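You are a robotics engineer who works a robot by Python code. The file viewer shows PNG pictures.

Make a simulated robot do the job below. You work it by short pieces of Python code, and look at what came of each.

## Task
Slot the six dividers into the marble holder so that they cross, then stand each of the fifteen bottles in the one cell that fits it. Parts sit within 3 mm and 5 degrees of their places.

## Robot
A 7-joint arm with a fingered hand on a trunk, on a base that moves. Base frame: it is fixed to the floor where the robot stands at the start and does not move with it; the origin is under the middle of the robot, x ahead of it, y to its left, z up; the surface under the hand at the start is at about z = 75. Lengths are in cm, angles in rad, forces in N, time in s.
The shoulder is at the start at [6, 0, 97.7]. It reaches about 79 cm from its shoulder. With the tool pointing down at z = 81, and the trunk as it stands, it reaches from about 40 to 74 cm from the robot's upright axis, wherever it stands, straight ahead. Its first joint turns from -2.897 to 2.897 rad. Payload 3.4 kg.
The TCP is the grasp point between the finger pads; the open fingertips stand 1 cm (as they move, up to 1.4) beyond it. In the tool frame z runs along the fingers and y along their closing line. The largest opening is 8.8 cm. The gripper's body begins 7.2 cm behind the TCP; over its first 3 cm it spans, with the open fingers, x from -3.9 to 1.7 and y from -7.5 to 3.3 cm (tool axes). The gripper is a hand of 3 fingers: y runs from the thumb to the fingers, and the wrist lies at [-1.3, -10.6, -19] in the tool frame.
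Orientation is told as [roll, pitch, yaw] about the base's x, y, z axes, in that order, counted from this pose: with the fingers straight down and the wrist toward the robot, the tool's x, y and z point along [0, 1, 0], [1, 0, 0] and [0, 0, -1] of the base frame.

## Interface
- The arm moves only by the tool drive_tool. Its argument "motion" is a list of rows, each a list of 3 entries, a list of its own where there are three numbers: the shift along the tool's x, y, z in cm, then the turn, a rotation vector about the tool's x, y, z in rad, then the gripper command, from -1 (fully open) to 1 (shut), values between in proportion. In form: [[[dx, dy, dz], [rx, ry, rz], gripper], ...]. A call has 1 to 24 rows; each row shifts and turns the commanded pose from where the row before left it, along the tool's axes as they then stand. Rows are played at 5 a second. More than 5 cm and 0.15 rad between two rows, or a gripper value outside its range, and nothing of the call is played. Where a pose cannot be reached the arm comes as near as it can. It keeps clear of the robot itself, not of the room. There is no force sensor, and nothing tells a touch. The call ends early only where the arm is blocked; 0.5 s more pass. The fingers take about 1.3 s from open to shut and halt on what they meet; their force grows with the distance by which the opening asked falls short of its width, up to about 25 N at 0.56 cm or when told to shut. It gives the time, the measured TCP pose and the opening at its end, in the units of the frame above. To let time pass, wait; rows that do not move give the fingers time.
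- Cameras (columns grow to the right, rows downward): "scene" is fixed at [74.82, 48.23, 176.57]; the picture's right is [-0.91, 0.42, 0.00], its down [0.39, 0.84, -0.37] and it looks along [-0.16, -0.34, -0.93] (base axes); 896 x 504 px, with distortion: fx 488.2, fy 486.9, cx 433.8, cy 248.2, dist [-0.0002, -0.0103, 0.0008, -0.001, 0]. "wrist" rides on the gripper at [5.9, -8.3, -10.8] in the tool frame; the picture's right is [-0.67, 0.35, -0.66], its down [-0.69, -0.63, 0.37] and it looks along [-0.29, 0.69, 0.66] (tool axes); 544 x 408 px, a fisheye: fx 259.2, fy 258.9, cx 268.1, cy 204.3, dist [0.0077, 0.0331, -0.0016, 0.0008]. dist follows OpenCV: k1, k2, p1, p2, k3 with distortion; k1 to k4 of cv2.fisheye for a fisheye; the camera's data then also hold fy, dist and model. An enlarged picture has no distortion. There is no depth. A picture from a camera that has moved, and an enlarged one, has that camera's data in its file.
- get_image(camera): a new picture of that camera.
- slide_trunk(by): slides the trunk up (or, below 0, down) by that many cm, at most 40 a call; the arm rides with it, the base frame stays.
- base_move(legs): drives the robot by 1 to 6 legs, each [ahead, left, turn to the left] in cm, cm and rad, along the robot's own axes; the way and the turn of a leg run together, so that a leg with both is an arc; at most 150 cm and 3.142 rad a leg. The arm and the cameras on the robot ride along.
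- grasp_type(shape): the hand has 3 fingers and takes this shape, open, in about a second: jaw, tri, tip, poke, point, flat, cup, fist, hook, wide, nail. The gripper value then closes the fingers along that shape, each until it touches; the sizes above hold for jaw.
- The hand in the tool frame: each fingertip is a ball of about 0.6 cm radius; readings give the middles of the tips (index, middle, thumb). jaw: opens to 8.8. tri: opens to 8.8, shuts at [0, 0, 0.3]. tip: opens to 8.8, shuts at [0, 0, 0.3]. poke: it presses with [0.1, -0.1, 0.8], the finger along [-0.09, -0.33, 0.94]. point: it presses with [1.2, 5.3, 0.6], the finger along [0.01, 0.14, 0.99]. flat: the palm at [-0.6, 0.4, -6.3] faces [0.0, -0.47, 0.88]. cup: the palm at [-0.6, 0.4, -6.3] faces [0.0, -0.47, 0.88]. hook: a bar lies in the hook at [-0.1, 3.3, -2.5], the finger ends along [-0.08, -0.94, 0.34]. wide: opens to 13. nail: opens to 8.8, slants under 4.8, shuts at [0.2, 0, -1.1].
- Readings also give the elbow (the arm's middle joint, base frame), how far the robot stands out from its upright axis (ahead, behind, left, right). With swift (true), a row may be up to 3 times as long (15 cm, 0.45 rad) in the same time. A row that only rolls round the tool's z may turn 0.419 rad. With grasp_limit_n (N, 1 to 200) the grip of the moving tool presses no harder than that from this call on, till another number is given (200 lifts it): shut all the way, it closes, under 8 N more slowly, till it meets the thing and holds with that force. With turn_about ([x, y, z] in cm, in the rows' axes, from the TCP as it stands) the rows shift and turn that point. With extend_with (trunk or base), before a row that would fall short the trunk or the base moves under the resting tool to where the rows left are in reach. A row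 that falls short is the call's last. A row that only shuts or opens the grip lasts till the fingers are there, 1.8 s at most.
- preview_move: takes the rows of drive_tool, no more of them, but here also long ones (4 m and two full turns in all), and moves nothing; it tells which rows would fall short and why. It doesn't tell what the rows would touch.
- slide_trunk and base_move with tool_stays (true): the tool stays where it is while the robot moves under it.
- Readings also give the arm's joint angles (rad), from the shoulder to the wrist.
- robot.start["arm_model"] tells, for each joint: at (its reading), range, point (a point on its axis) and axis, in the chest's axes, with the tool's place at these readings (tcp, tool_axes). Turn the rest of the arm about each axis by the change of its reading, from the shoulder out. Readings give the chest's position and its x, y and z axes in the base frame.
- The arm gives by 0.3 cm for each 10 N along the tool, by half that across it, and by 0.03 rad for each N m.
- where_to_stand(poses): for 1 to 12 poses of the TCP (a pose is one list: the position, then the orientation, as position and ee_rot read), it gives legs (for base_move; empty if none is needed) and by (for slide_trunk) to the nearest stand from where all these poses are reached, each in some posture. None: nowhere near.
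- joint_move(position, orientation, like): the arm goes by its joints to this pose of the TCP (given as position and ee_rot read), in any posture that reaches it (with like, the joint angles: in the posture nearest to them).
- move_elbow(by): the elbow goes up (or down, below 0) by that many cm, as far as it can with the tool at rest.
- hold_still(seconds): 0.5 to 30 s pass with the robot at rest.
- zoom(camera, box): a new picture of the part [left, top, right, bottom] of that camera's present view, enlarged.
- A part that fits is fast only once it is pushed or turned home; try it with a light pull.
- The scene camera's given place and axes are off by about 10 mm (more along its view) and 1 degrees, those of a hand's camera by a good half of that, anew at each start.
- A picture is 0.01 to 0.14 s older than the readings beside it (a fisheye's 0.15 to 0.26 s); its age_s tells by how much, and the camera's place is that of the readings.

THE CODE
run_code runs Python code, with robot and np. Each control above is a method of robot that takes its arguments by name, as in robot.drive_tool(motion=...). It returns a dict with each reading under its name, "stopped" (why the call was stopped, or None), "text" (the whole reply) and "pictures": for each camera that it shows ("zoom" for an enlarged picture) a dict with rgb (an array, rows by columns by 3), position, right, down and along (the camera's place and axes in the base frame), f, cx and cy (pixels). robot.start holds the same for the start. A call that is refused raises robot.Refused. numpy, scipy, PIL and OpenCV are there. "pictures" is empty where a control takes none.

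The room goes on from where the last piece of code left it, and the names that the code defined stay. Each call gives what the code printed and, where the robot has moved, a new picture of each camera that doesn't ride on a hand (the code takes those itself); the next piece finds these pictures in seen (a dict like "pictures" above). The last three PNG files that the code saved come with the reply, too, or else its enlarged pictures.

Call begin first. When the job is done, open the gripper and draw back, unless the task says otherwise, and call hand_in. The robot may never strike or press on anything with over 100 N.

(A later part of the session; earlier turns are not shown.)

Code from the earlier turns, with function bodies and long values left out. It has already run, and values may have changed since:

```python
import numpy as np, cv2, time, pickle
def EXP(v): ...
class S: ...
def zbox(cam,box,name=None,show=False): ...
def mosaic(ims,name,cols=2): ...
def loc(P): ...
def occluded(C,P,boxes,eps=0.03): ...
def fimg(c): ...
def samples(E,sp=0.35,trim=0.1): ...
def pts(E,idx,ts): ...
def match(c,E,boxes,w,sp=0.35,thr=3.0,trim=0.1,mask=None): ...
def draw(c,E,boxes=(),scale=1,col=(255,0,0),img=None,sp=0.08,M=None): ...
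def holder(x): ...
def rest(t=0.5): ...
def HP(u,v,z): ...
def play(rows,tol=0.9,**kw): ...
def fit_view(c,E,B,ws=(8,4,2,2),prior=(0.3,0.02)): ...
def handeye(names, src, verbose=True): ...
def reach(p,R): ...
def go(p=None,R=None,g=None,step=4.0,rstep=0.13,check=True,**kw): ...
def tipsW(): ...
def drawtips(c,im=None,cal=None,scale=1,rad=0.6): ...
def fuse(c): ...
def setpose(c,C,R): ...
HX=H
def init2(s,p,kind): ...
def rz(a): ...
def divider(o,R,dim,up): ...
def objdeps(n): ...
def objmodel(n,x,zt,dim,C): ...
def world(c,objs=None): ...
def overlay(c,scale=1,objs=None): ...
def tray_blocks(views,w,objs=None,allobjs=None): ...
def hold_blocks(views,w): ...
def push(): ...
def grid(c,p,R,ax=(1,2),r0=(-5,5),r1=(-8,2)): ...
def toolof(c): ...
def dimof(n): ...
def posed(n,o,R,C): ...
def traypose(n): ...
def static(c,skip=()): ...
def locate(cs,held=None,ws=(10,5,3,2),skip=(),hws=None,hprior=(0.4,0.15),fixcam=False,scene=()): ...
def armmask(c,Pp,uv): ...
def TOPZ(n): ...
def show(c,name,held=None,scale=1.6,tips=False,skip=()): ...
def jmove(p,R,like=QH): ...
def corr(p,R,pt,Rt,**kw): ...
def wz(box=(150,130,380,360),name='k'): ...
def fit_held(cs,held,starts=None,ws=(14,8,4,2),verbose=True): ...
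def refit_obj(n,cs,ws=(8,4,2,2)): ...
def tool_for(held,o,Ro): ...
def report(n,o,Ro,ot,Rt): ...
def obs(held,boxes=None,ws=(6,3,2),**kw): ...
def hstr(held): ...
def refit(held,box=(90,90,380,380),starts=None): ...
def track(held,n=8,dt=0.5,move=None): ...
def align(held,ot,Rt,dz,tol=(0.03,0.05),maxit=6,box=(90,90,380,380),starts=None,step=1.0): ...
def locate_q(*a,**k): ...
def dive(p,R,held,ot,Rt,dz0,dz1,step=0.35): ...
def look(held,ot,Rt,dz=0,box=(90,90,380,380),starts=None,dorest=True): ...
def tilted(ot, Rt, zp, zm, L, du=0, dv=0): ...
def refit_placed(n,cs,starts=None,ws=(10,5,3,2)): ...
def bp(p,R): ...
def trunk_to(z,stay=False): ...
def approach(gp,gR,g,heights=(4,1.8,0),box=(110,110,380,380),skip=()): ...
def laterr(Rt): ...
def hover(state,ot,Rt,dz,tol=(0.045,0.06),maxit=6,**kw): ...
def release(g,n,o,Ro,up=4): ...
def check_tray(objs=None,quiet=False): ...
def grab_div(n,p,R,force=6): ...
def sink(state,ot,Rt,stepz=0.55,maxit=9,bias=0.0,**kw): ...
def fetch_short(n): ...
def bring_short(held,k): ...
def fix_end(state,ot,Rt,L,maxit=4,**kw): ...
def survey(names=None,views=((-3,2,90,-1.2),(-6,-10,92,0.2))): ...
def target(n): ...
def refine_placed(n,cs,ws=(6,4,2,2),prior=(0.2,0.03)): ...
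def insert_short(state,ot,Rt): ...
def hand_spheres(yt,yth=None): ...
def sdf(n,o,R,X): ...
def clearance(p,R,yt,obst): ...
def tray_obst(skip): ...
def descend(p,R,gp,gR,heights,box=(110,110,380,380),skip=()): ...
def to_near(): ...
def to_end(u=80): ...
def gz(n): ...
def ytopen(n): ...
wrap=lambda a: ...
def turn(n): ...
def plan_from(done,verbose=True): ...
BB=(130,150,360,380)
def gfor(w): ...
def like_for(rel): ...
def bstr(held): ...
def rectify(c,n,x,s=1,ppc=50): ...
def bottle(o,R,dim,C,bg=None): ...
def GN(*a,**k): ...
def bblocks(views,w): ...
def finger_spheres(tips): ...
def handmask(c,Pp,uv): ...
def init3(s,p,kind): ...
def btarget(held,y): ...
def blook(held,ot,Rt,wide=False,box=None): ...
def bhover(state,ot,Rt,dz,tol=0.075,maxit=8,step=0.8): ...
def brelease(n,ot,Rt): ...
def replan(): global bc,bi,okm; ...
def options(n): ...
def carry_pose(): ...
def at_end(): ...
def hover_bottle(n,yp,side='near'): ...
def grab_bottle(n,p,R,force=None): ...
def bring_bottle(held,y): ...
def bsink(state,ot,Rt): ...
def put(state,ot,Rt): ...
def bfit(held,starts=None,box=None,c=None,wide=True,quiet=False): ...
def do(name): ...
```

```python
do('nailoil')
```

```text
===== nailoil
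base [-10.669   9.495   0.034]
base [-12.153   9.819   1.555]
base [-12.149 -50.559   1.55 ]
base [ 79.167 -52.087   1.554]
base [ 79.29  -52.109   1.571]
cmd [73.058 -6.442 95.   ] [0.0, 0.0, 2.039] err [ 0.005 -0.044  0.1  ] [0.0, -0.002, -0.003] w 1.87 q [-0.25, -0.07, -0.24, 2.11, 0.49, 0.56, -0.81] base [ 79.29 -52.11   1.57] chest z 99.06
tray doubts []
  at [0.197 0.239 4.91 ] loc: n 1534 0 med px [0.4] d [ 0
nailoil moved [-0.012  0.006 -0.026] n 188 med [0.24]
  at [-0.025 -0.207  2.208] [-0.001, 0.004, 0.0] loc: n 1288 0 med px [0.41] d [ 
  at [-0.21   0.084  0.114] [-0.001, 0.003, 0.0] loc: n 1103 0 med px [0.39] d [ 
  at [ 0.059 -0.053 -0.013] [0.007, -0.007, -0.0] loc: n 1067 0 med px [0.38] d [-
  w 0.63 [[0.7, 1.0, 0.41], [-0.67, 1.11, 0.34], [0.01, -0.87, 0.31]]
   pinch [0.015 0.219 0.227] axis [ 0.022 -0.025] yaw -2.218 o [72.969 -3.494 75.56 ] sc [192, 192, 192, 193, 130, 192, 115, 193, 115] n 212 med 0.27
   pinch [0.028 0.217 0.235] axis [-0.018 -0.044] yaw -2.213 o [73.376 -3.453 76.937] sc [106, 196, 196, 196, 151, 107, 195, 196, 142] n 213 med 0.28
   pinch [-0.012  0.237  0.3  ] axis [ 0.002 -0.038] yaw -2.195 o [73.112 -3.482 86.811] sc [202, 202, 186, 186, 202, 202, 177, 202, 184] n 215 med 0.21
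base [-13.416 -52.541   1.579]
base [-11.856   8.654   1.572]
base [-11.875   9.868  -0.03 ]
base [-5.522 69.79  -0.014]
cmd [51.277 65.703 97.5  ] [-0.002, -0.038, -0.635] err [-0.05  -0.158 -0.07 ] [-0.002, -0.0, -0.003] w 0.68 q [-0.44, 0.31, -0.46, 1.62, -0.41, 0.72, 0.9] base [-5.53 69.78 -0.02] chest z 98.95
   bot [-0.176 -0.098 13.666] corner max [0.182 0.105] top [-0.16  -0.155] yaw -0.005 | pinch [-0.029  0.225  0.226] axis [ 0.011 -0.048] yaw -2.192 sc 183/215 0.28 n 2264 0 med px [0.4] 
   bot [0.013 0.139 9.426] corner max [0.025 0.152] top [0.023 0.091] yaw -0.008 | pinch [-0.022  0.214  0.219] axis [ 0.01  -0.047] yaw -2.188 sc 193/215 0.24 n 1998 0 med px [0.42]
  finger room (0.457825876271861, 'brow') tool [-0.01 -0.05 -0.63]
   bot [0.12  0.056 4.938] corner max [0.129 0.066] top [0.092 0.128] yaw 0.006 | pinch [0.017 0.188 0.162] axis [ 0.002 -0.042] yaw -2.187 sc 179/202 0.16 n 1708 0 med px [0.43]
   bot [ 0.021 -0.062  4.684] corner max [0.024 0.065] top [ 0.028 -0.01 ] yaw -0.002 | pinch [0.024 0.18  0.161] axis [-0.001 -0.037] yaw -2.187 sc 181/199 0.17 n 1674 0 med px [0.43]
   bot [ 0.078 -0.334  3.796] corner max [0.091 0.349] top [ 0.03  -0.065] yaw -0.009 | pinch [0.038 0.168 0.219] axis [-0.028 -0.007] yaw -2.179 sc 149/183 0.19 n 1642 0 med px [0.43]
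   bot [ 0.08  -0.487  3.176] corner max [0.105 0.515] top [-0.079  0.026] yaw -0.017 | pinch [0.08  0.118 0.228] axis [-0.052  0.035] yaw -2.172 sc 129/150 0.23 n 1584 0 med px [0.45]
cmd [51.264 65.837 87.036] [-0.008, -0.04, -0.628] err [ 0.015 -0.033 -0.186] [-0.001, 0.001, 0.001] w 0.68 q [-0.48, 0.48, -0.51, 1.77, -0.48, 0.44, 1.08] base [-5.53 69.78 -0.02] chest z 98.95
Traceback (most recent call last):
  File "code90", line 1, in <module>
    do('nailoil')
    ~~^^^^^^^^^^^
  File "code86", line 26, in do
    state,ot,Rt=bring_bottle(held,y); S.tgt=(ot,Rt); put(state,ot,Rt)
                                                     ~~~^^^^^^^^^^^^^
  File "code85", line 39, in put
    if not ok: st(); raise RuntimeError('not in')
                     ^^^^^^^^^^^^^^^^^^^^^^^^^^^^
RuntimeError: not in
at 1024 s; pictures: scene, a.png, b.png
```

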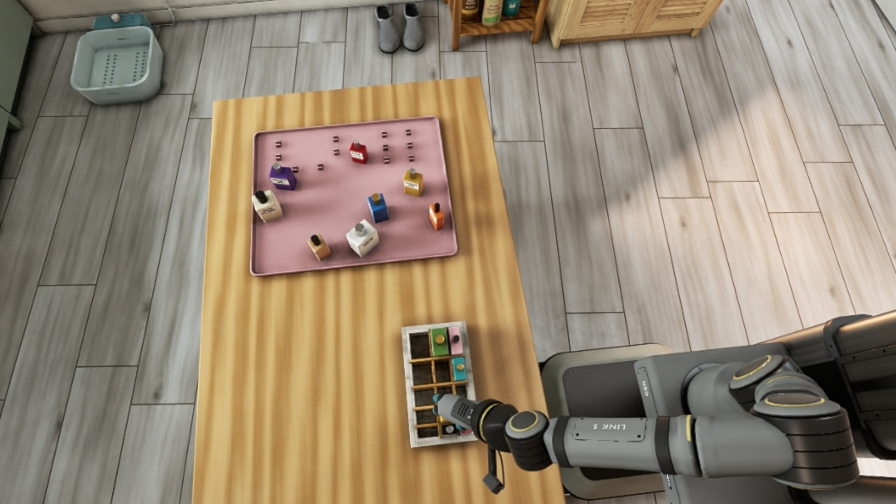

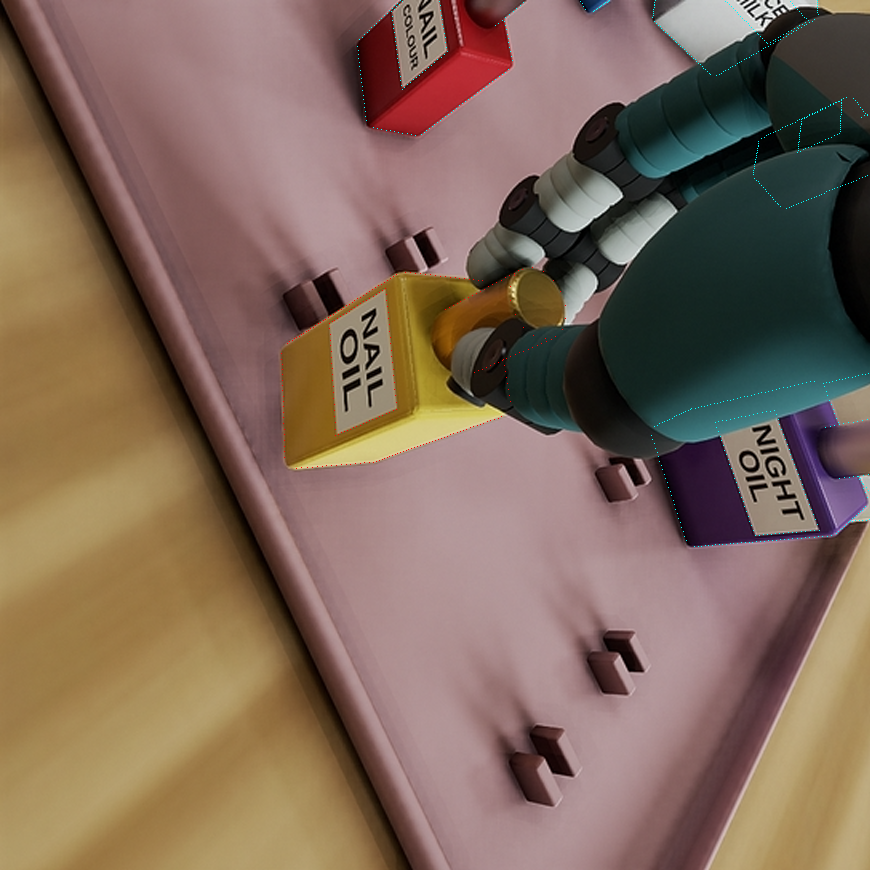

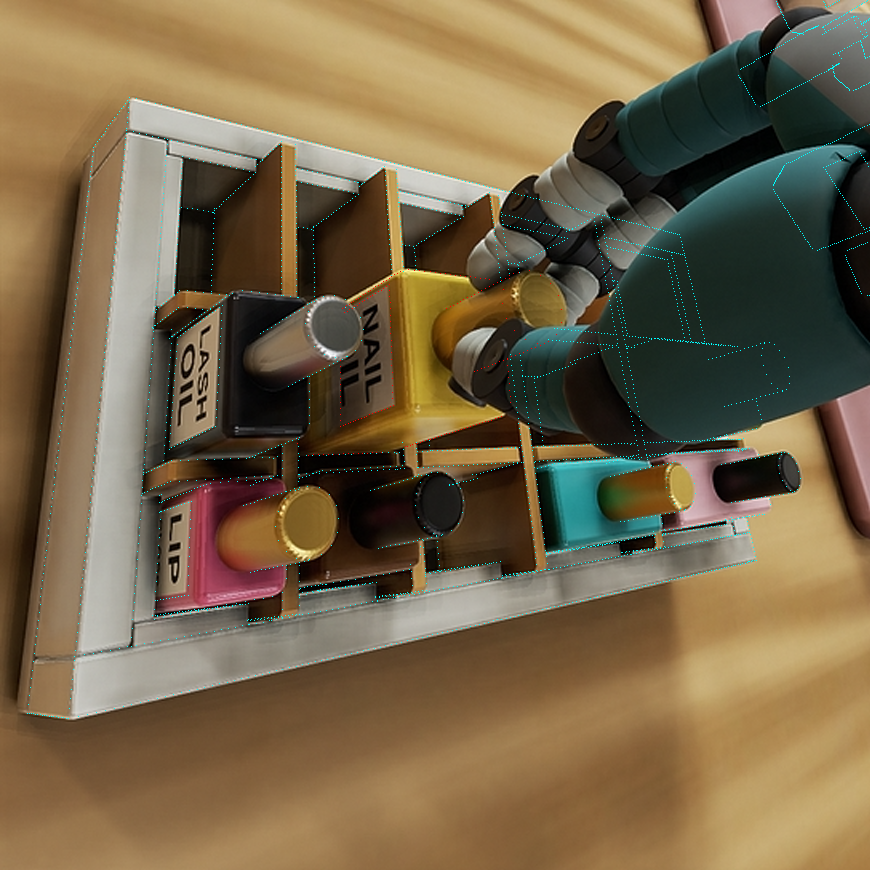

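```python
S.rprior=0.3
src_bfit='''
def bfit(held,starts=None,box=None,c=None,wide=True,quiet=False):
    n=held[0]
    if c is None: c=zbox('wrist',box or BB); locate_q([c],ws=(6,3,2))
    p,R=toolof(c); C=c.pose()[0]; top=np.array([0,0,gz(n)-0.3]); oc=p+R@held[1]
    B0=[b for b in static(c)[1] if np.linalg.norm(b[0]-oc)<16 and b[0][2]+b[2][2]>oc[2]-0.5]
    pin0=held[1]+held[2]@top; rp=np.array([S.rprior,S.rprior,0.3])
    def hp_(h): Rh=EXP(h[3:])@held[2]; oh=pin0+h[:3]-Rh@top; return p+R@oh,R@Rh,oh,Rh
    tr=[([0]*6,(4,3,2)),([0]*6,(8,5,3,2)),([0]*6,(16,10,6,3,2))]
    if wide and S.rprior>0.1: tr+=[([0,0,0,x,y,z],(14,8,5,3,2)) for x,y,z in ((.07,0,0),(-.07,0,0),(0,.07,0),(0,-.07,0),(0,0,.15),(0,0,-.15))]
    best=None; scs=[]
    for s0,ws in tr:
        Q={'h':np.array(s0,float)}
        for w in ws:
            o,Ro,_,_=hp_(Q['h']); e,b=posed(n,o,Ro,C); M=match(c,e,b+B0,w,sp=0.12,thr=4,trim=0.1,mask=handmask)
            def fn(h,M=M,sg=max(0.7,w/3)):
                o,Ro,_,_=hp_(h); return ((c.proj(pts(posed(n,o,Ro,C)[0],M[0],M[1]))-M[2])*M[3]).sum(1)/sg
            GN(Q,[(lambda h:np.r_[(pin0+h[:3]-S.pin)/[.15,.15,.12],h[3:]/rp],['h'],None),(fn,['h'],M[4]*0.1)],3)
        S.cull=False; r=fn(Q['h']); S.cull=True; sc=(M[4]*np.exp(-0.5*(r/1.3)**2)).sum(); scs.append(int(sc))
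        if best is None or sc>best[0]: best=(sc,Q['h'].copy(),len(r),np.median(abs(r))*0.7)
    o,Ro,oh,Rh=hp_(best[1]); held=(n,oh,Rh); S.cs=[c]; S.q=best
    if not quiet: print('  ',bstr(held),'o',o,'sc',scs,'n',best[2],'med %.2f'%best[3])
    return p,R,held,o,Ro
'''
exec(src_bfit)
def bsink(state,ot,Rt,href=None):
    href=href or state[2]; n=href[0]; Rh=rz(HX[2]); top=np.array([0,0,gz(n)-0.3]); pin=href[1]+href[2]@top
    sh=href[1]+href[2]@np.array([0,0,dimof(n)[2]])
    try:
        for it in range(12):
            p,R=state[:2]; zk=(p+R@href[1]-ot)[2]; ek=(p+R@pin-ot)@Rh
            if zk<1.35: go(S.p+[0,0,0.04-zk],step=0.3); return True,state
            if zk>4.3: dz=zk-3.9; lat=-0.6*S.e[4,:2]
            else: dz=0.6 if zk>2.45 else zk-1.1; lat=-0.6*ek[:2]
            go(S.p+Rh@np.r_[np.clip(lat,-0.12,0.12),-dz],step=0.3)
            S.rprior=0.3 if zk>4.3 and S.free else 0.004
            state=blook(href,ot,Rt); h=state[2]; d=h[1]+h[2]@np.array([0,0,dimof(n)[2]])-sh
            moved=p[2]-state[0][2]
            if np.linalg.norm(d)>0.28 or moved<0.6*dz-0.05 or S.q[0]<0.5*S.q[2]: print('   shoulder shift',d,'moved',moved); return False,state
        return False,state
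    finally: S.rprior=0.3
S.free=False
ot,Rt=S.tgt; n='nailoil'; h=S.state[2]
z_=-np.array([0.002,-0.04,1.0]); z_/=np.linalg.norm(z_); x_=np.array([np.cos(-2.187),np.sin(-2.187),0]); x_-=z_*(x_@z_); x_/=np.linalg.norm(x_); Rh_=np.c_[x_,np.cross(z_,x_),z_]
href=(n,np.array([0.01,0.19,0.18])-Rh_@np.array([0,0,gz(n)-0.3]),Rh_); print(bstr(href))
S.rprior=0.004; state=blook(href,ot,Rt); S.rprior=0.3
ok,state=bsink(state,ot,Rt,href); print(ok); show(S.cs[0],'b.png',(n,state[3],state[4]))
if ok: brelease(n,ot,Rt); show(S.cs[0],'c.png')
```

```text
pinch [0.01 0.19 0.18] axis [ 0.002 -0.04 ] yaw -2.188
   bot [-0.076  0.061  3.2  ] corner max [0.083 0.068] top [-0.078  0.084] yaw -0.005 | pinch [0.037 0.206 0.18 ] axis [ 0.004 -0.039] yaw -2.184 sc 106/135 0.22 n 1589 0 med px [0.44]
   bot [-0.047 -0.053  2.589] corner max [0.059 0.067] top [-0.04 -0.02] yaw 0.009 | pinch [0.01  0.202 0.198] axis [ 0.002 -0.039] yaw -2.198 sc 108/122 0.15 n 1580 0 med px [0.43]
   bot [-0.057  0.008  2.027] corner max [0.065 0.017] top [-0.056  0.039] yaw 0.006 | pinch [0.008 0.22  0.209] axis [ 0.003 -0.039] yaw -2.195 sc 79/93 0.17 n 1552 0 med px [0.44]
   bot [-0.004 -0.038  1.115] corner max [0.014 0.049] top [-0.    -0.005] yaw 0.007 | pinch [0.007 0.198 0.206] axis [ 0.002 -0.039] yaw -2.196 sc 48/62 0.15 n 1499 0 med px [0.42]
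True
nailoil [(86, 0.24), (120, 0.29)]  end+ [ 0.093 -0.019  0.106] end- [ 0.076 -0.     0.133] top [ 0.06  -0.039  0.119] rot [0.0052, -0.0045, 0.0062]
at 1036 s; pictures: scene, b.png, c.png
```

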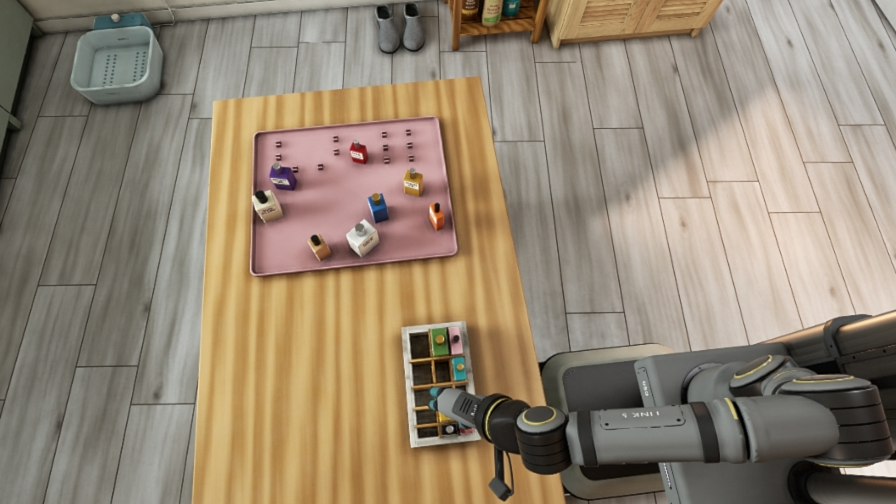

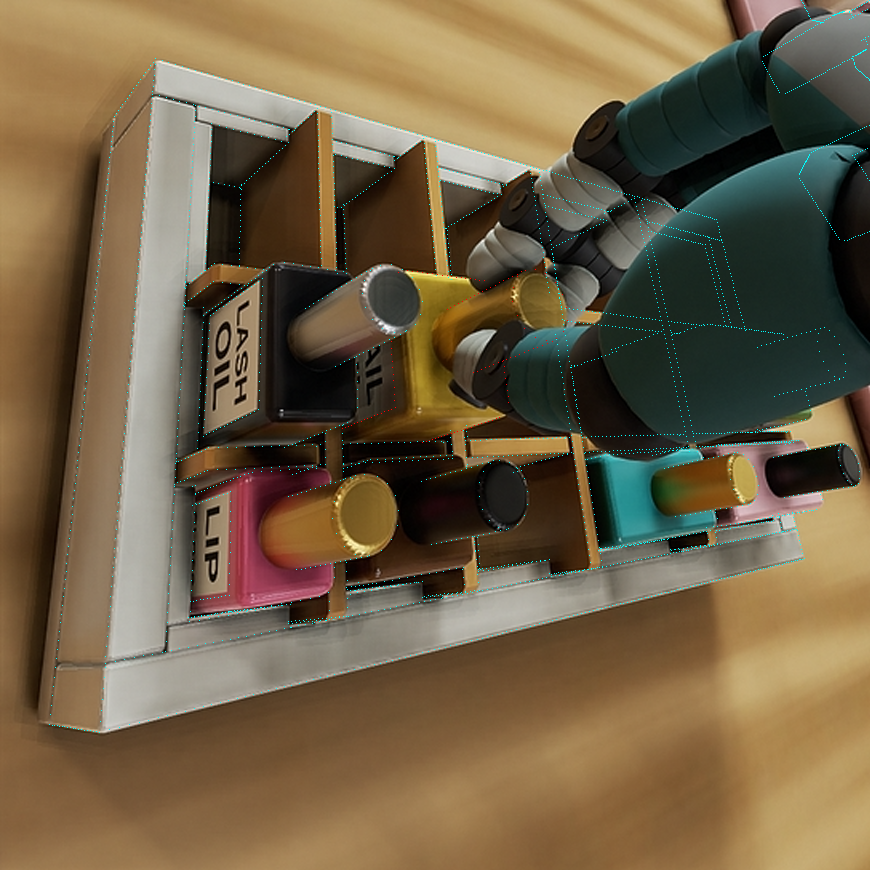

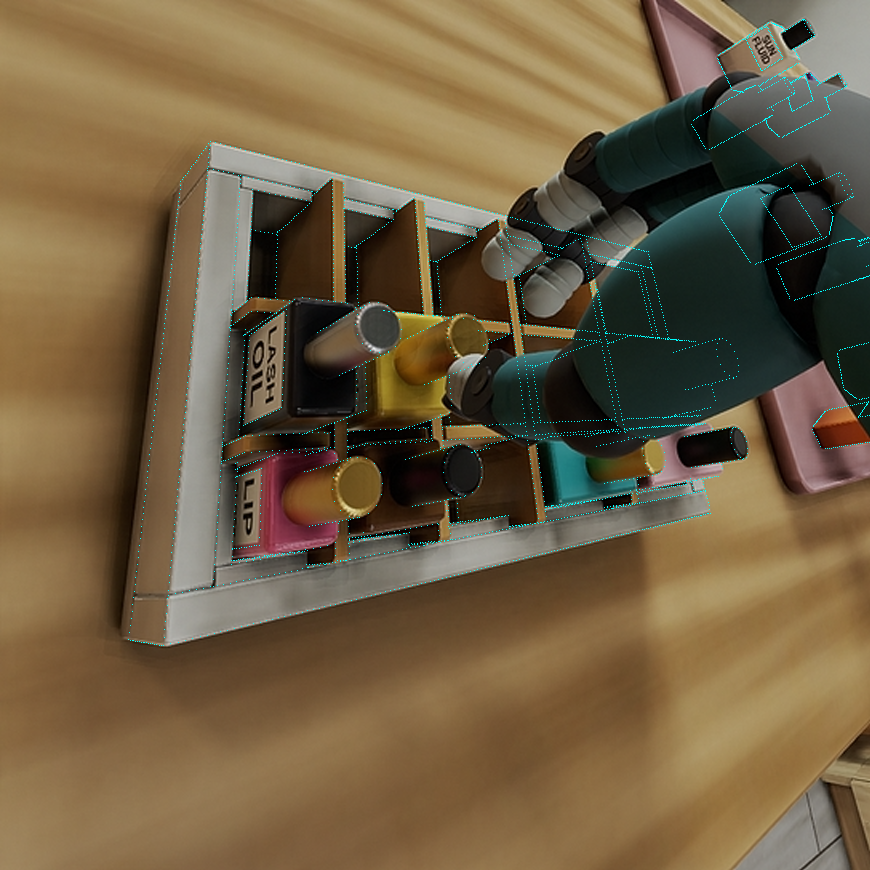

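```python
do('hair')
```

```text
===== hair
base [-7.295 19.898  0.01 ]
base [-5.919 19.391  0.003]
cmd [50.008 14.446 95.   ] [0.0, 0.0, -0.587] err [0.005 0.044 0.03 ] [-0.005, 0.003, -0.005] w 2.08 q [-0.21, 0.29, -0.26, 1.69, -0.44, 0.66, 0.86] base [-5.92 19.4   0.  ] chest z 98.98
tray doubts []
  at [0.093 0.037 4.931] loc: n 554 0 med px [0.33] d [ 0
hair moved [-0.006  0.011 -0.002] n 215 med [0.37]
  at [-0.1    0.165  2.183] [0.004, -0.001, -0.002] loc: n 516 0 med px [0.31] d [ 0
  at [ 0.044 -0.224 -0.033] [0.004, -0.002, 0.007] loc: n 474 0 med px [0.26] d [ 0
  at [0.072 0.016 0.044] [-0.005, 0.001, -0.002] loc: n 475 0 med px [0.29] d [-0
  w 0.72 [[0.73, 0.96, 0.3], [-0.67, 1.09, 0.33], [0.0, -1.05, 0.33]]
   pinch [-0.01   0.16   0.347] axis [ 0.008 -0.011] yaw 1.432 o [53.165 14.443 75.487] sc [217, 217, 217, 217, 217, 217, 92, 228, 217] n 254 med 0.28
   pinch [0.008 0.175 0.378] axis [ 0.013 -0.028] yaw 1.392 o [53.071 14.641 77.048] sc [233, 233, 233, 233, 233, 233, 86, 233, 221] n 256 med 0.26
   pinch [0.031 0.155 0.318] axis [ 0.005 -0.025] yaw 1.429 o [53.084 14.678 85.676] sc [221, 221, 221, 221, 232, 232, 221, 232, 221] n 259 med 0.16
base [-3.978 66.612  0.009]
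cmd [55.349 65.499 97.5  ] [-0.005, -0.025, -0.152] err [ 0.106 -0.045  0.03 ] [-0.0, -0.002, -0.005] w 0.61 q [-0.1, 0.32, -0.16, 1.57, -0.08, 0.59, 0.19] base [-3.98 66.59  0.01] chest z 99.04
   bot [ 0.103 -0.032 12.6  ] corner max [0.11  0.042] top [-0.072 -0.195] yaw -0.005 | pinch [-0.028  0.137  0.326] axis [ 0.03  -0.006] yaw 1.429 sc 243/258 0.18 n 2160 0 med px [0.35]
   bot [0.099 0.027 9.652] corner max [0.153 0.106] top [0.053 0.152] yaw 0.040 | pinch [-0.023  0.129  0.303] axis [0.012 0.006] yaw 1.393 sc 240/257 0.24 n 2072 0 med px [0.35]
   bot [0.03  0.008 9.606] corner max [0.048 0.034] top [-0.009  0.062] yaw -0.014 | pinch [0.    0.116 0.295] axis [0.007 0.013] yaw 1.418 sc 240/259 0.25 n 2132 0 med px [0.34]
  finger room (0.7320894195179966, 'nailoil') tool [-0.01  0.01 -0.16]
   bot [0.04  0.004 4.575] corner max [0.085 0.07 ] top [0.024 0.007] yaw 0.033 | pinch [0.046 0.055 0.266] axis [0.006 0.009] yaw 1.381 sc 237/260 0.26 n 1850 0 med px [0.4] 
   bot [-0.032  0.038  4.606] corner max [0.042 0.052] top [-0.007  0.045] yaw 0.007 | pinch [0.044 0.056 0.273] axis [0.006 0.01 ] yaw 1.380 sc 237/261 0.26 n 1917 0 med px [0.39]
   bot [-0.045  0.059  3.879] corner max [0.088 0.123] top [-0.021  0.053] yaw -0.033 | pinch [0.051 0.057 0.255] axis [0.008 0.01 ] yaw 1.419 sc 213/238 0.24 n 1895 0 med px [0.43]
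   bot [0.047 0.117 3.309] corner max [0.094 0.185] top [0.087 0.133] yaw -0.034 | pinch [0.031 0.061 0.266] axis [0.004 0.008] yaw 1.421 sc 188/212 0.28 n 1815 0 med px [0.42]
   bot [-0.073 -0.012  2.819] corner max [0.12  0.082] top [-0.05  -0.021] yaw -0.035 | pinch [0.064 0.054 0.239] axis [0.008 0.01 ] yaw 1.422 sc 177/202 0.26 n 1808 0 med px [0.41]
   bot [-0.078  0.002  2.191] corner max [0.124 0.068] top [-0.056 -0.004] yaw -0.034 | pinch [0.075 0.048 0.21 ] axis [0.007 0.01 ] yaw 1.420 sc 165/193 0.25 n 1756 0 med px [0.42]
   bot [0.013 0.001 1.127] corner max [0.025 0.019] top [0.05  0.008] yaw -0.009 | pinch [0.057 0.066 0.245] axis [0.005 0.009] yaw 1.396 sc 150/177 0.35 n 1697 0 med px [0.42]
hair [(176, 0.5), (201, 0.41)]  end+ [-0.01  -0.028  0.013] end- [-0.004 -0.038 -0.007] top [-0.007 -0.085  0.003] rot [0.0078, -0.0, 0.0025]
at 1083 s; pictures: scene, a.png, b.png, c.png
```

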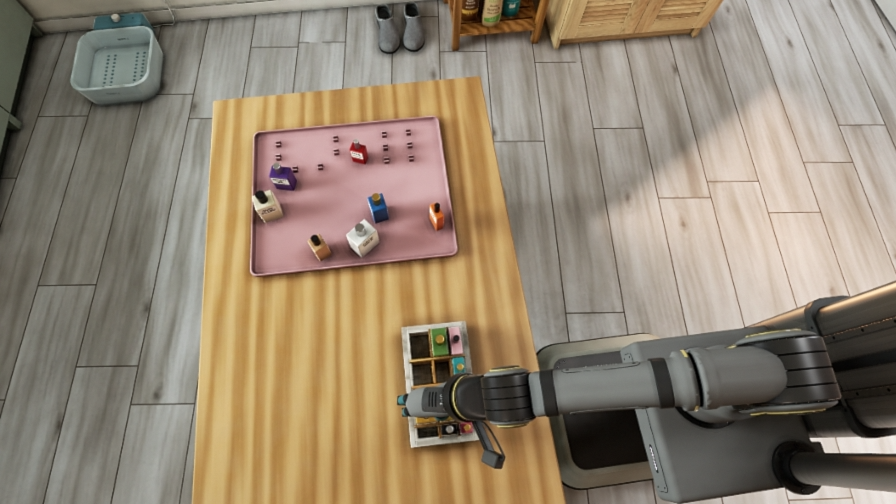

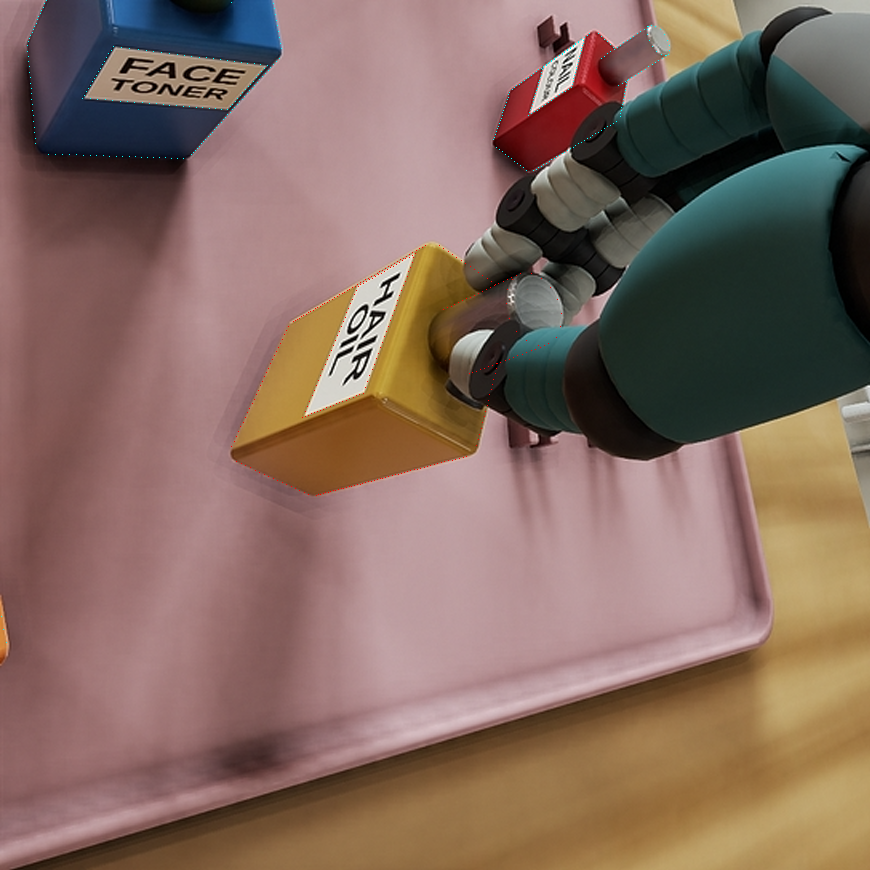

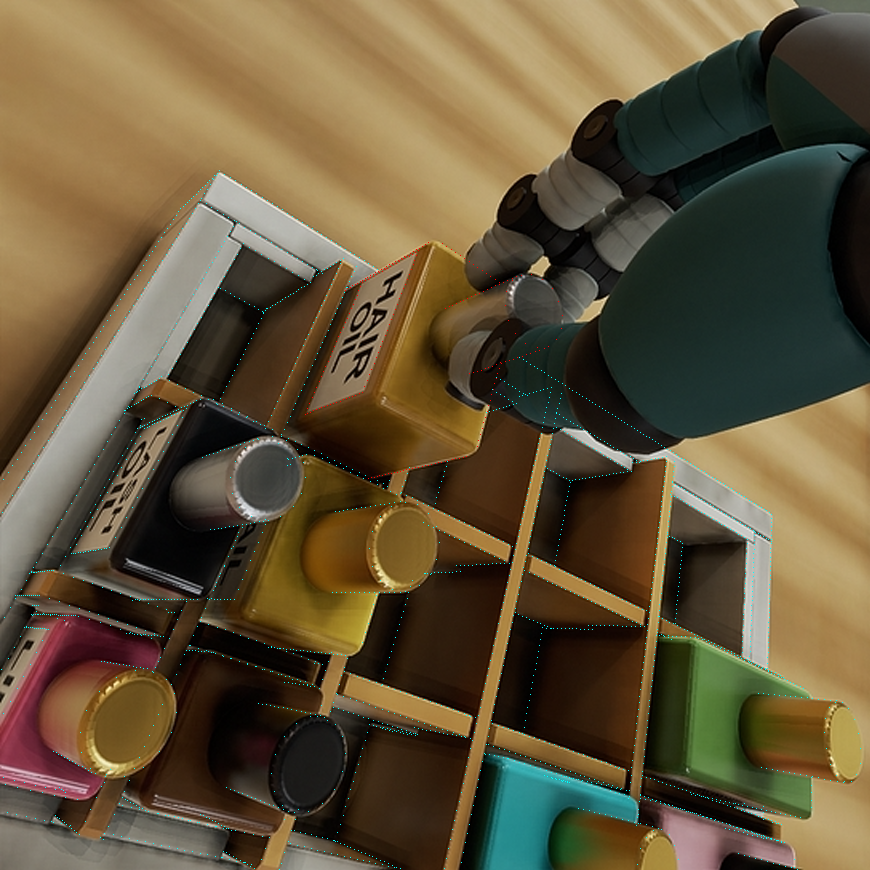

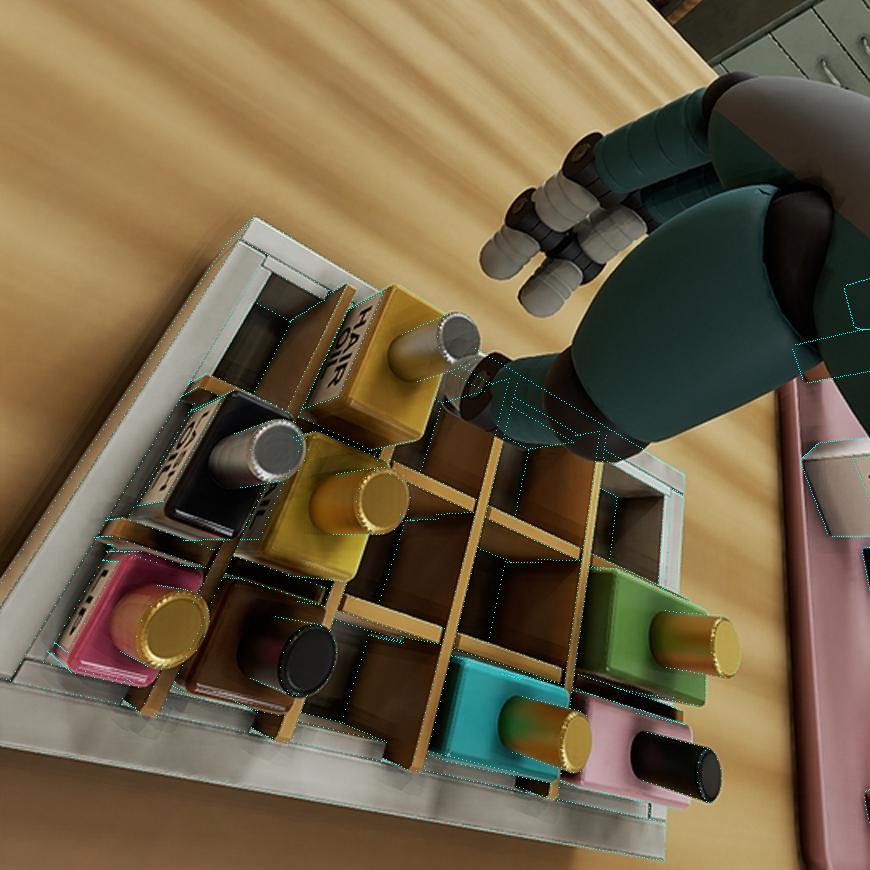

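```python
do('nailcol')
```

```text
===== nailcol
base [ 2.59  -7.212  0.019]
base [ 3.238 -6.106  0.003]
cmd [62.098  4.385 95.   ] [0.0, 0.0, 1.169] err [-0.041  0.04  -0.08 ] [-0.004, 0.002, -0.005] w 2.15 q [0.28, 0.78, 0.45, 1.24, 0.34, 0.92, -1.33] base [ 3.23 -6.12  0.  ] chest z 106.06
tray doubts []
  at [0.193 0.218 4.886] loc: n 511 0 med px [0.28] d [0.
nailcol moved [0.009 0.004 0.008] n 189 med [0.17]
  at [-0.072 -0.181  2.402] [0.004, 0.003, 0.004] loc: n 441 0 med px [0.3] d [ 0.
  at [-0.032  0.016 -0.109] [0.002, -0.007, 0.004] loc: n 341 0 med px [0.29] d [ 0
  w 0.57 [[0.67, 0.69, 0.45], [-0.68, 0.75, 0.28], [0.02, -1.04, 0.2]]
   pinch [-0.062  0.014  0.149] axis [ 0.011 -0.025] yaw -3.115 o [64.959  4.287 75.617] sc [195, 195, 195, 195, 116, 195, 195, 195, 195] n 207 med 0.13
   pinch [-0.063  0.02   0.15 ] axis [ 0.01  -0.045] yaw -3.111 o [64.997  4.078 77.144] sc [203, 203, 203, 203, 113, 203, 203, 203, 203] n 209 med 0.13
   pinch [-0.066  0.03   0.161] axis [ 0.01  -0.051] yaw -3.110 o [64.972  4.226 87.333] sc [197, 197, 197, 197, 197, 197, 197, 197, 197] n 206 med 0.16
base [-5.653 61.277 -0.002]
cmd [48.196 62.056 97.5  ] [-0.01, -0.051, 0.021] err [-0.157  0.143  0.04 ] [-0.004, -0.0, -0.002] w 0.4 q [0.39, 0.11, 0.4, 1.83, -0.07, 0.52, 0.02] base [-5.66 61.26 -0.  ] chest z 98.05
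   bot [-0.209  0.011 14.241] corner max [0.296 0.069] top [-0.193 -0.027] yaw 0.050 | pinch [-0.119  0.002  0.117] axis [ 0.019 -0.052] yaw 3.122 sc 187/206 0.28 n 2609 0 med px [0.39]
   bot [ 0.159 -0.058  9.539] corner max [0.163 0.061] top [ 0.199 -0.076] yaw -0.002 | pinch [-0.085 -0.022  0.069] axis [ 0.017 -0.064] yaw 3.130 sc 188/206 0.27 n 2208 0 med px [0.42]
  finger room (1.1581870451374328, 'nailoil') tool [-0.02 -0.06 -0.02]
   bot [-0.066  0.115  4.608] corner max [0.07  0.117] top [-0.019  0.123] yaw -0.002 | pinch [-0.087 -0.009  0.081] axis [ 0.013 -0.066] yaw 3.130 sc 183/206 0.31 n 1824 0 med px [0.42]
   bot [-0.024  0.032  4.562] corner max [0.029 0.036] top [-0.022  0.052] yaw -0.003 | pinch [-0.089 -0.006  0.085] axis [ 0.012 -0.067] yaw 3.130 sc 185/207 0.34 n 1829 0 med px [0.43]
   bot [ 0.024 -0.054  4.019] corner max [0.025 0.054] top [ 0.026 -0.033] yaw -0.000 | pinch [-0.073 -0.004  0.097] axis [ 0.012 -0.067] yaw 3.127 sc 182/207 0.32 n 1790 0 med px [0.43]
   bot [-0.03  -0.048  3.312] corner max [0.031 0.048] top [-0.026 -0.035] yaw -0.000 | pinch [-0.059 -0.007  0.084] axis [ 0.013 -0.066] yaw 3.128 sc 171/194 0.34 n 1732 0 med px [0.45]
   bot [-0.067  0.02   2.822] corner max [0.069 0.022] top [-0.065  0.046] yaw 0.002 | pinch [-0.076 -0.01   0.075] axis [ 0.011 -0.067] yaw 3.126 sc 166/187 0.30 n 1653 0 med px [0.45]
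   bot [-0.009 -0.037  2.228] corner max [0.009 0.037] top [-0.007 -0.016] yaw 0.000 | pinch [-0.071 -0.006  0.08 ] axis [ 0.012 -0.066] yaw 3.127 sc 146/165 0.35 n 1598 0 med px [0.45]
   bot [ 0.106 -0.039  0.994] corner max [0.113 0.044] top [ 0.1   -0.027] yaw -0.005 | pinch [-0.091  0.048  0.187] axis [ 0.014 -0.064] yaw 3.132 sc 119/147 0.46 n 1475 0 med px [0.47]
nailcol [(148, 0.3), (178, 0.36)]  end+ [0.086 0.075 0.161] end- [0.079 0.071 0.139] top [0.057 0.09  0.15 ] rot [-0.0033, -0.0047, 0.002]
at 1136 s; pictures: scene, a.png, b.png, c.png
```

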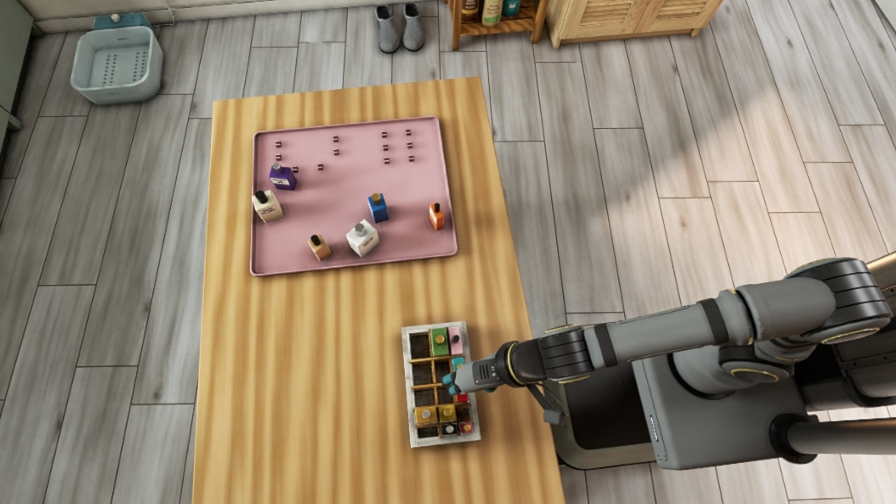

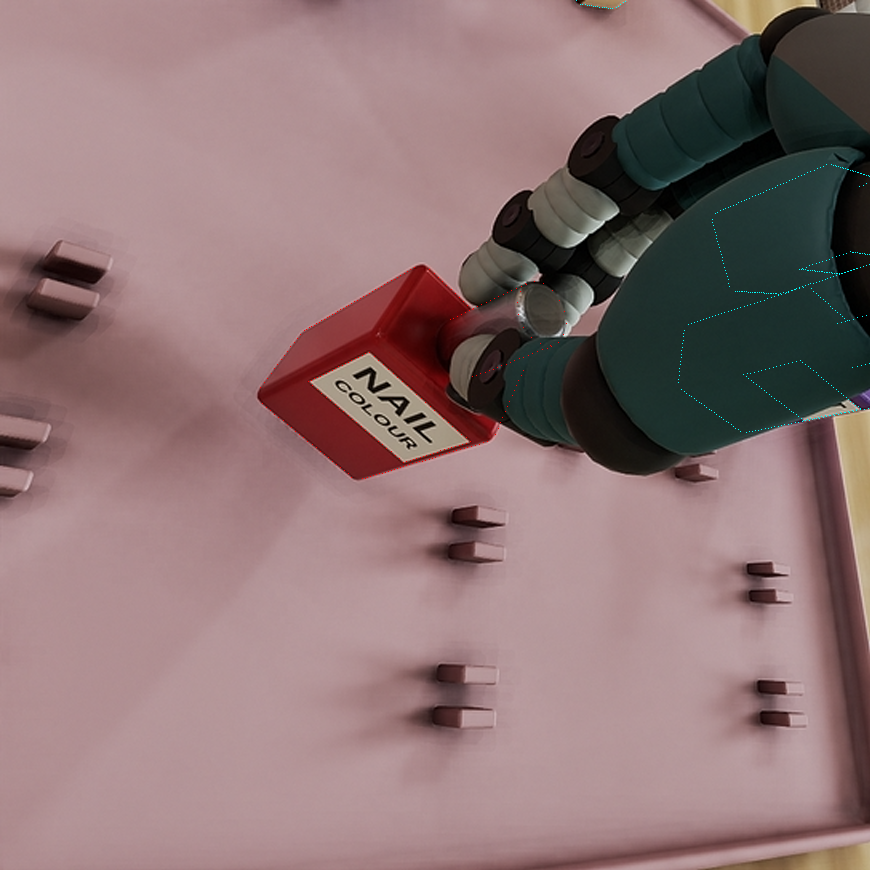

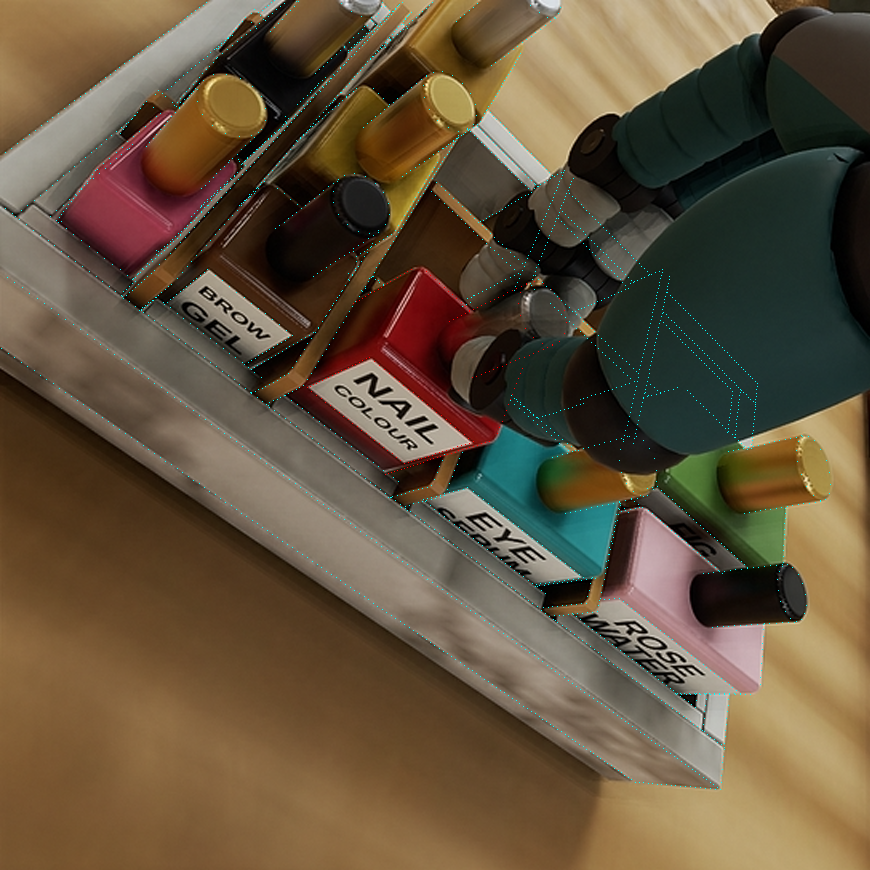

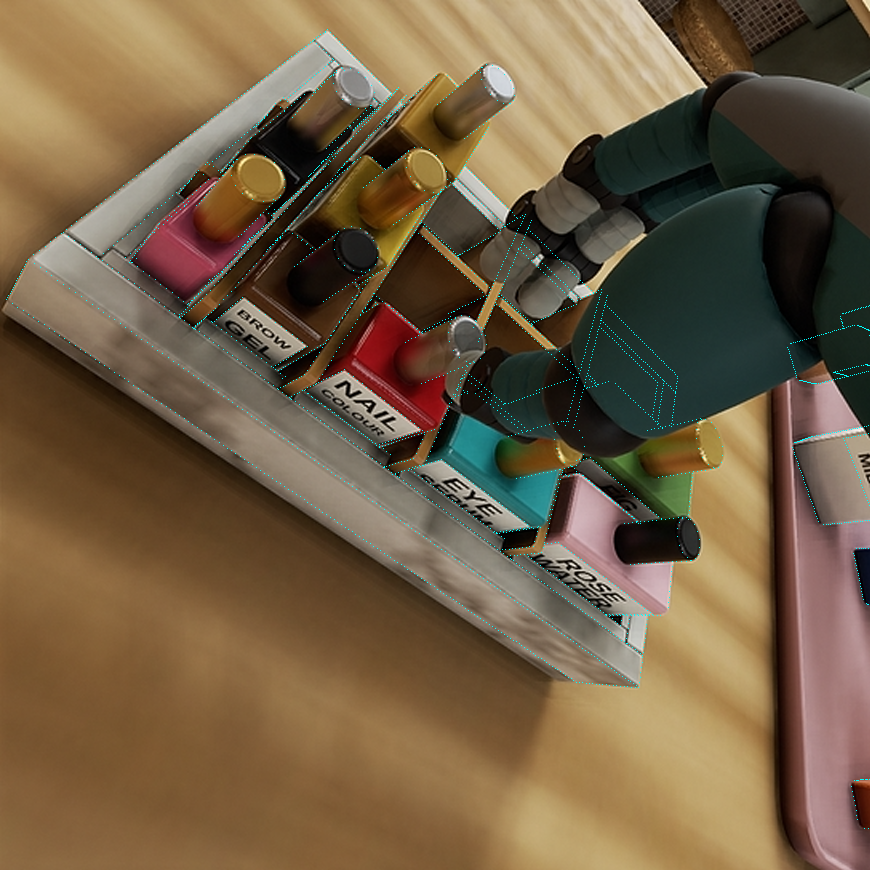

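```python
do('tint')
```

```text
===== tint
base [ 1.199 29.156 -0.012]
base [ 3.187 28.964  0.004]
cmd [71.974 27.893 95.   ] [0.0, 0.0, -0.19] err [ 0.211 -0.031  0.04 ] [0.001, -0.0, 0.002] w 1.92 q [-0.03, 0.83, -0.06, 1.09, -0.13, 0.6, 0.27] base [ 3.18 28.96  0.  ] chest z 106.12
tray doubts [('toner', 0.79, 14), ('night', 0.0, 1)]
  at [-0.082  0.19   4.82 ] loc: n 252 0 med px [0.22] d [ 0
tint moved [ 0.004 -0.011  0.025] n 143 med [0.23]
  at [-0.08  -0.082  2.396] [-0.001, 0.0, 0.002] loc: n 227 0 med px [0.15] d [-0
  at [ 0.158 -0.083 -0.012] [-0.001, 0.001, -0.007] loc: n 181 0 med px [0.19] d [-0
  at [-0.035 -0.004 -0.048] [-0.002, 0.001, 0.003] loc: n 186 0 med px [0.17] d [ 0
  w 0.87 [[0.73, 1.12, 0.42], [-0.69, 0.98, 0.32], [0.0, -1.34, 0.29]]
   pinch [0.046 0.042 0.208] axis [-0.004  0.005] yaw 2.460 o [75.024 27.864 75.512] sc [109, 103, 88, 93, 94, 93, 99, 104, 94] n 136 med 0.25
   pinch [0.044 0.008 0.264] axis [ 0.006 -0.022] yaw 2.420 o [74.821 27.904 76.969] sc [88, 100, 98, 95, 107, 105, 96, 100, 105] n 134 med 0.25
   pinch [0.055 0.002 0.256] axis [ 0.008 -0.026] yaw 2.417 o [74.834 27.94  86.647] sc [98, 87, 81, 88, 86, 90, 89, 88, 88] n 134 med 0.24
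base [-4.688 68.526 -0.018]
cmd [51.389 61.922 97.5  ] [-0.008, -0.026, -0.735] err [-0.164 -0.07  -0.25 ] [-0.002, -0.001, 0.002] w 0.95 q [-0.22, 0.28, -0.25, 1.61, -0.52, 0.8, 1.0] base [-4.68 68.51 -0.02] chest z 98.1
   bot [-0.185  0.083 13.205] corner max [0.207 0.103] top [-0.24  -0.059] yaw 0.013 | pinch [ 0.029 -0.047  0.337] axis [ 0.031 -0.039] yaw 2.406 sc 125/150 0.35 n 1722 0 med px [0.45]
   bot [-0.141 -0.136  9.81 ] corner max [0.23  0.217] top [-0.027  0.04 ] yaw -0.051 | pinch [ 0.081 -0.009  0.165] axis [-0.004 -0.034] yaw 2.455 sc 135/144 0.17 n 1626 0 med px [0.45]
   bot [-0.091 -0.115  9.586] corner max [0.119 0.141] top [-0.041 -0.057] yaw -0.016 | pinch [ 0.083 -0.006  0.168] axis [-0.008 -0.033] yaw 2.456 sc 135/144 0.17 n 1688 0 med px [0.45]
  finger room (0.503435346511462, 'nailcol') tool [ 0.01 -0.03 -0.7 ]
   bot [ 0.145 -0.066  4.627] corner max [0.147 0.067] top [ 0.148 -0.073] yaw -0.001 | pinch [ 0.078 -0.008  0.167] axis [-0.01  -0.033] yaw 2.457 sc 125/137 0.14 n 1532 0 med px [0.44]
   bot [ 0.046 -0.009  4.668] corner max [0.055 0.016] top [ 0.042 -0.018] yaw -0.005 | pinch [ 0.069 -0.004  0.179] axis [-0.009 -0.032] yaw 2.461 sc 124/136 0.15 n 1558 0 med px [0.45]
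   bot [-0.013  0.059  3.924] corner max [0.021 0.066] top [-0.01   0.041] yaw 0.005 | pinch [ 0.093 -0.042  0.138] axis [-0.009 -0.033] yaw 2.452 sc 101/120 0.25 n 1509 0 med px [0.46]
   bot [0.008 0.013 3.268] corner max [0.023 0.027] top [ 0.007 -0.002] yaw -0.009 | pinch [0.061 0.004 0.193] axis [-0.008 -0.032] yaw 2.465 sc 103/112 0.17 n 1454 0 med px [0.45]
   bot [0.058 0.025 2.747] corner max [0.07  0.036] top [0.05  0.012] yaw -0.007 | pinch [ 0.066 -0.005  0.188] axis [-0.008 -0.032] yaw 2.463 sc 97/108 0.16 n 1427 0 med px [0.43]
   bot [0.047 0.006 2.071] corner max [0.067 0.023] top [ 0.037 -0.01 ] yaw -0.011 | pinch [0.059 0.008 0.205] axis [-0.008 -0.032] yaw 2.468 sc 67/75 0.23 n 1420 0 med px [0.44]
   bot [ 0.021 -0.04   0.975] corner max [0.037 0.054] top [ 0.011 -0.052] yaw -0.009 | pinch [0.058 0.013 0.206] axis [-0.008 -0.032] yaw 2.466 sc 44/51 0.36 n 1372 0 med px [0.53]
tint [(82, 0.19), (114, 0.24)]  end+ [-0.027  0.063  0.067] end- [-0.019  0.07   0.047] top [-0.053  0.076  0.057] rot [-0.0016, -0.005, -0.0022]
at 1189 s; pictures: scene, a.png, b.png, c.png
```

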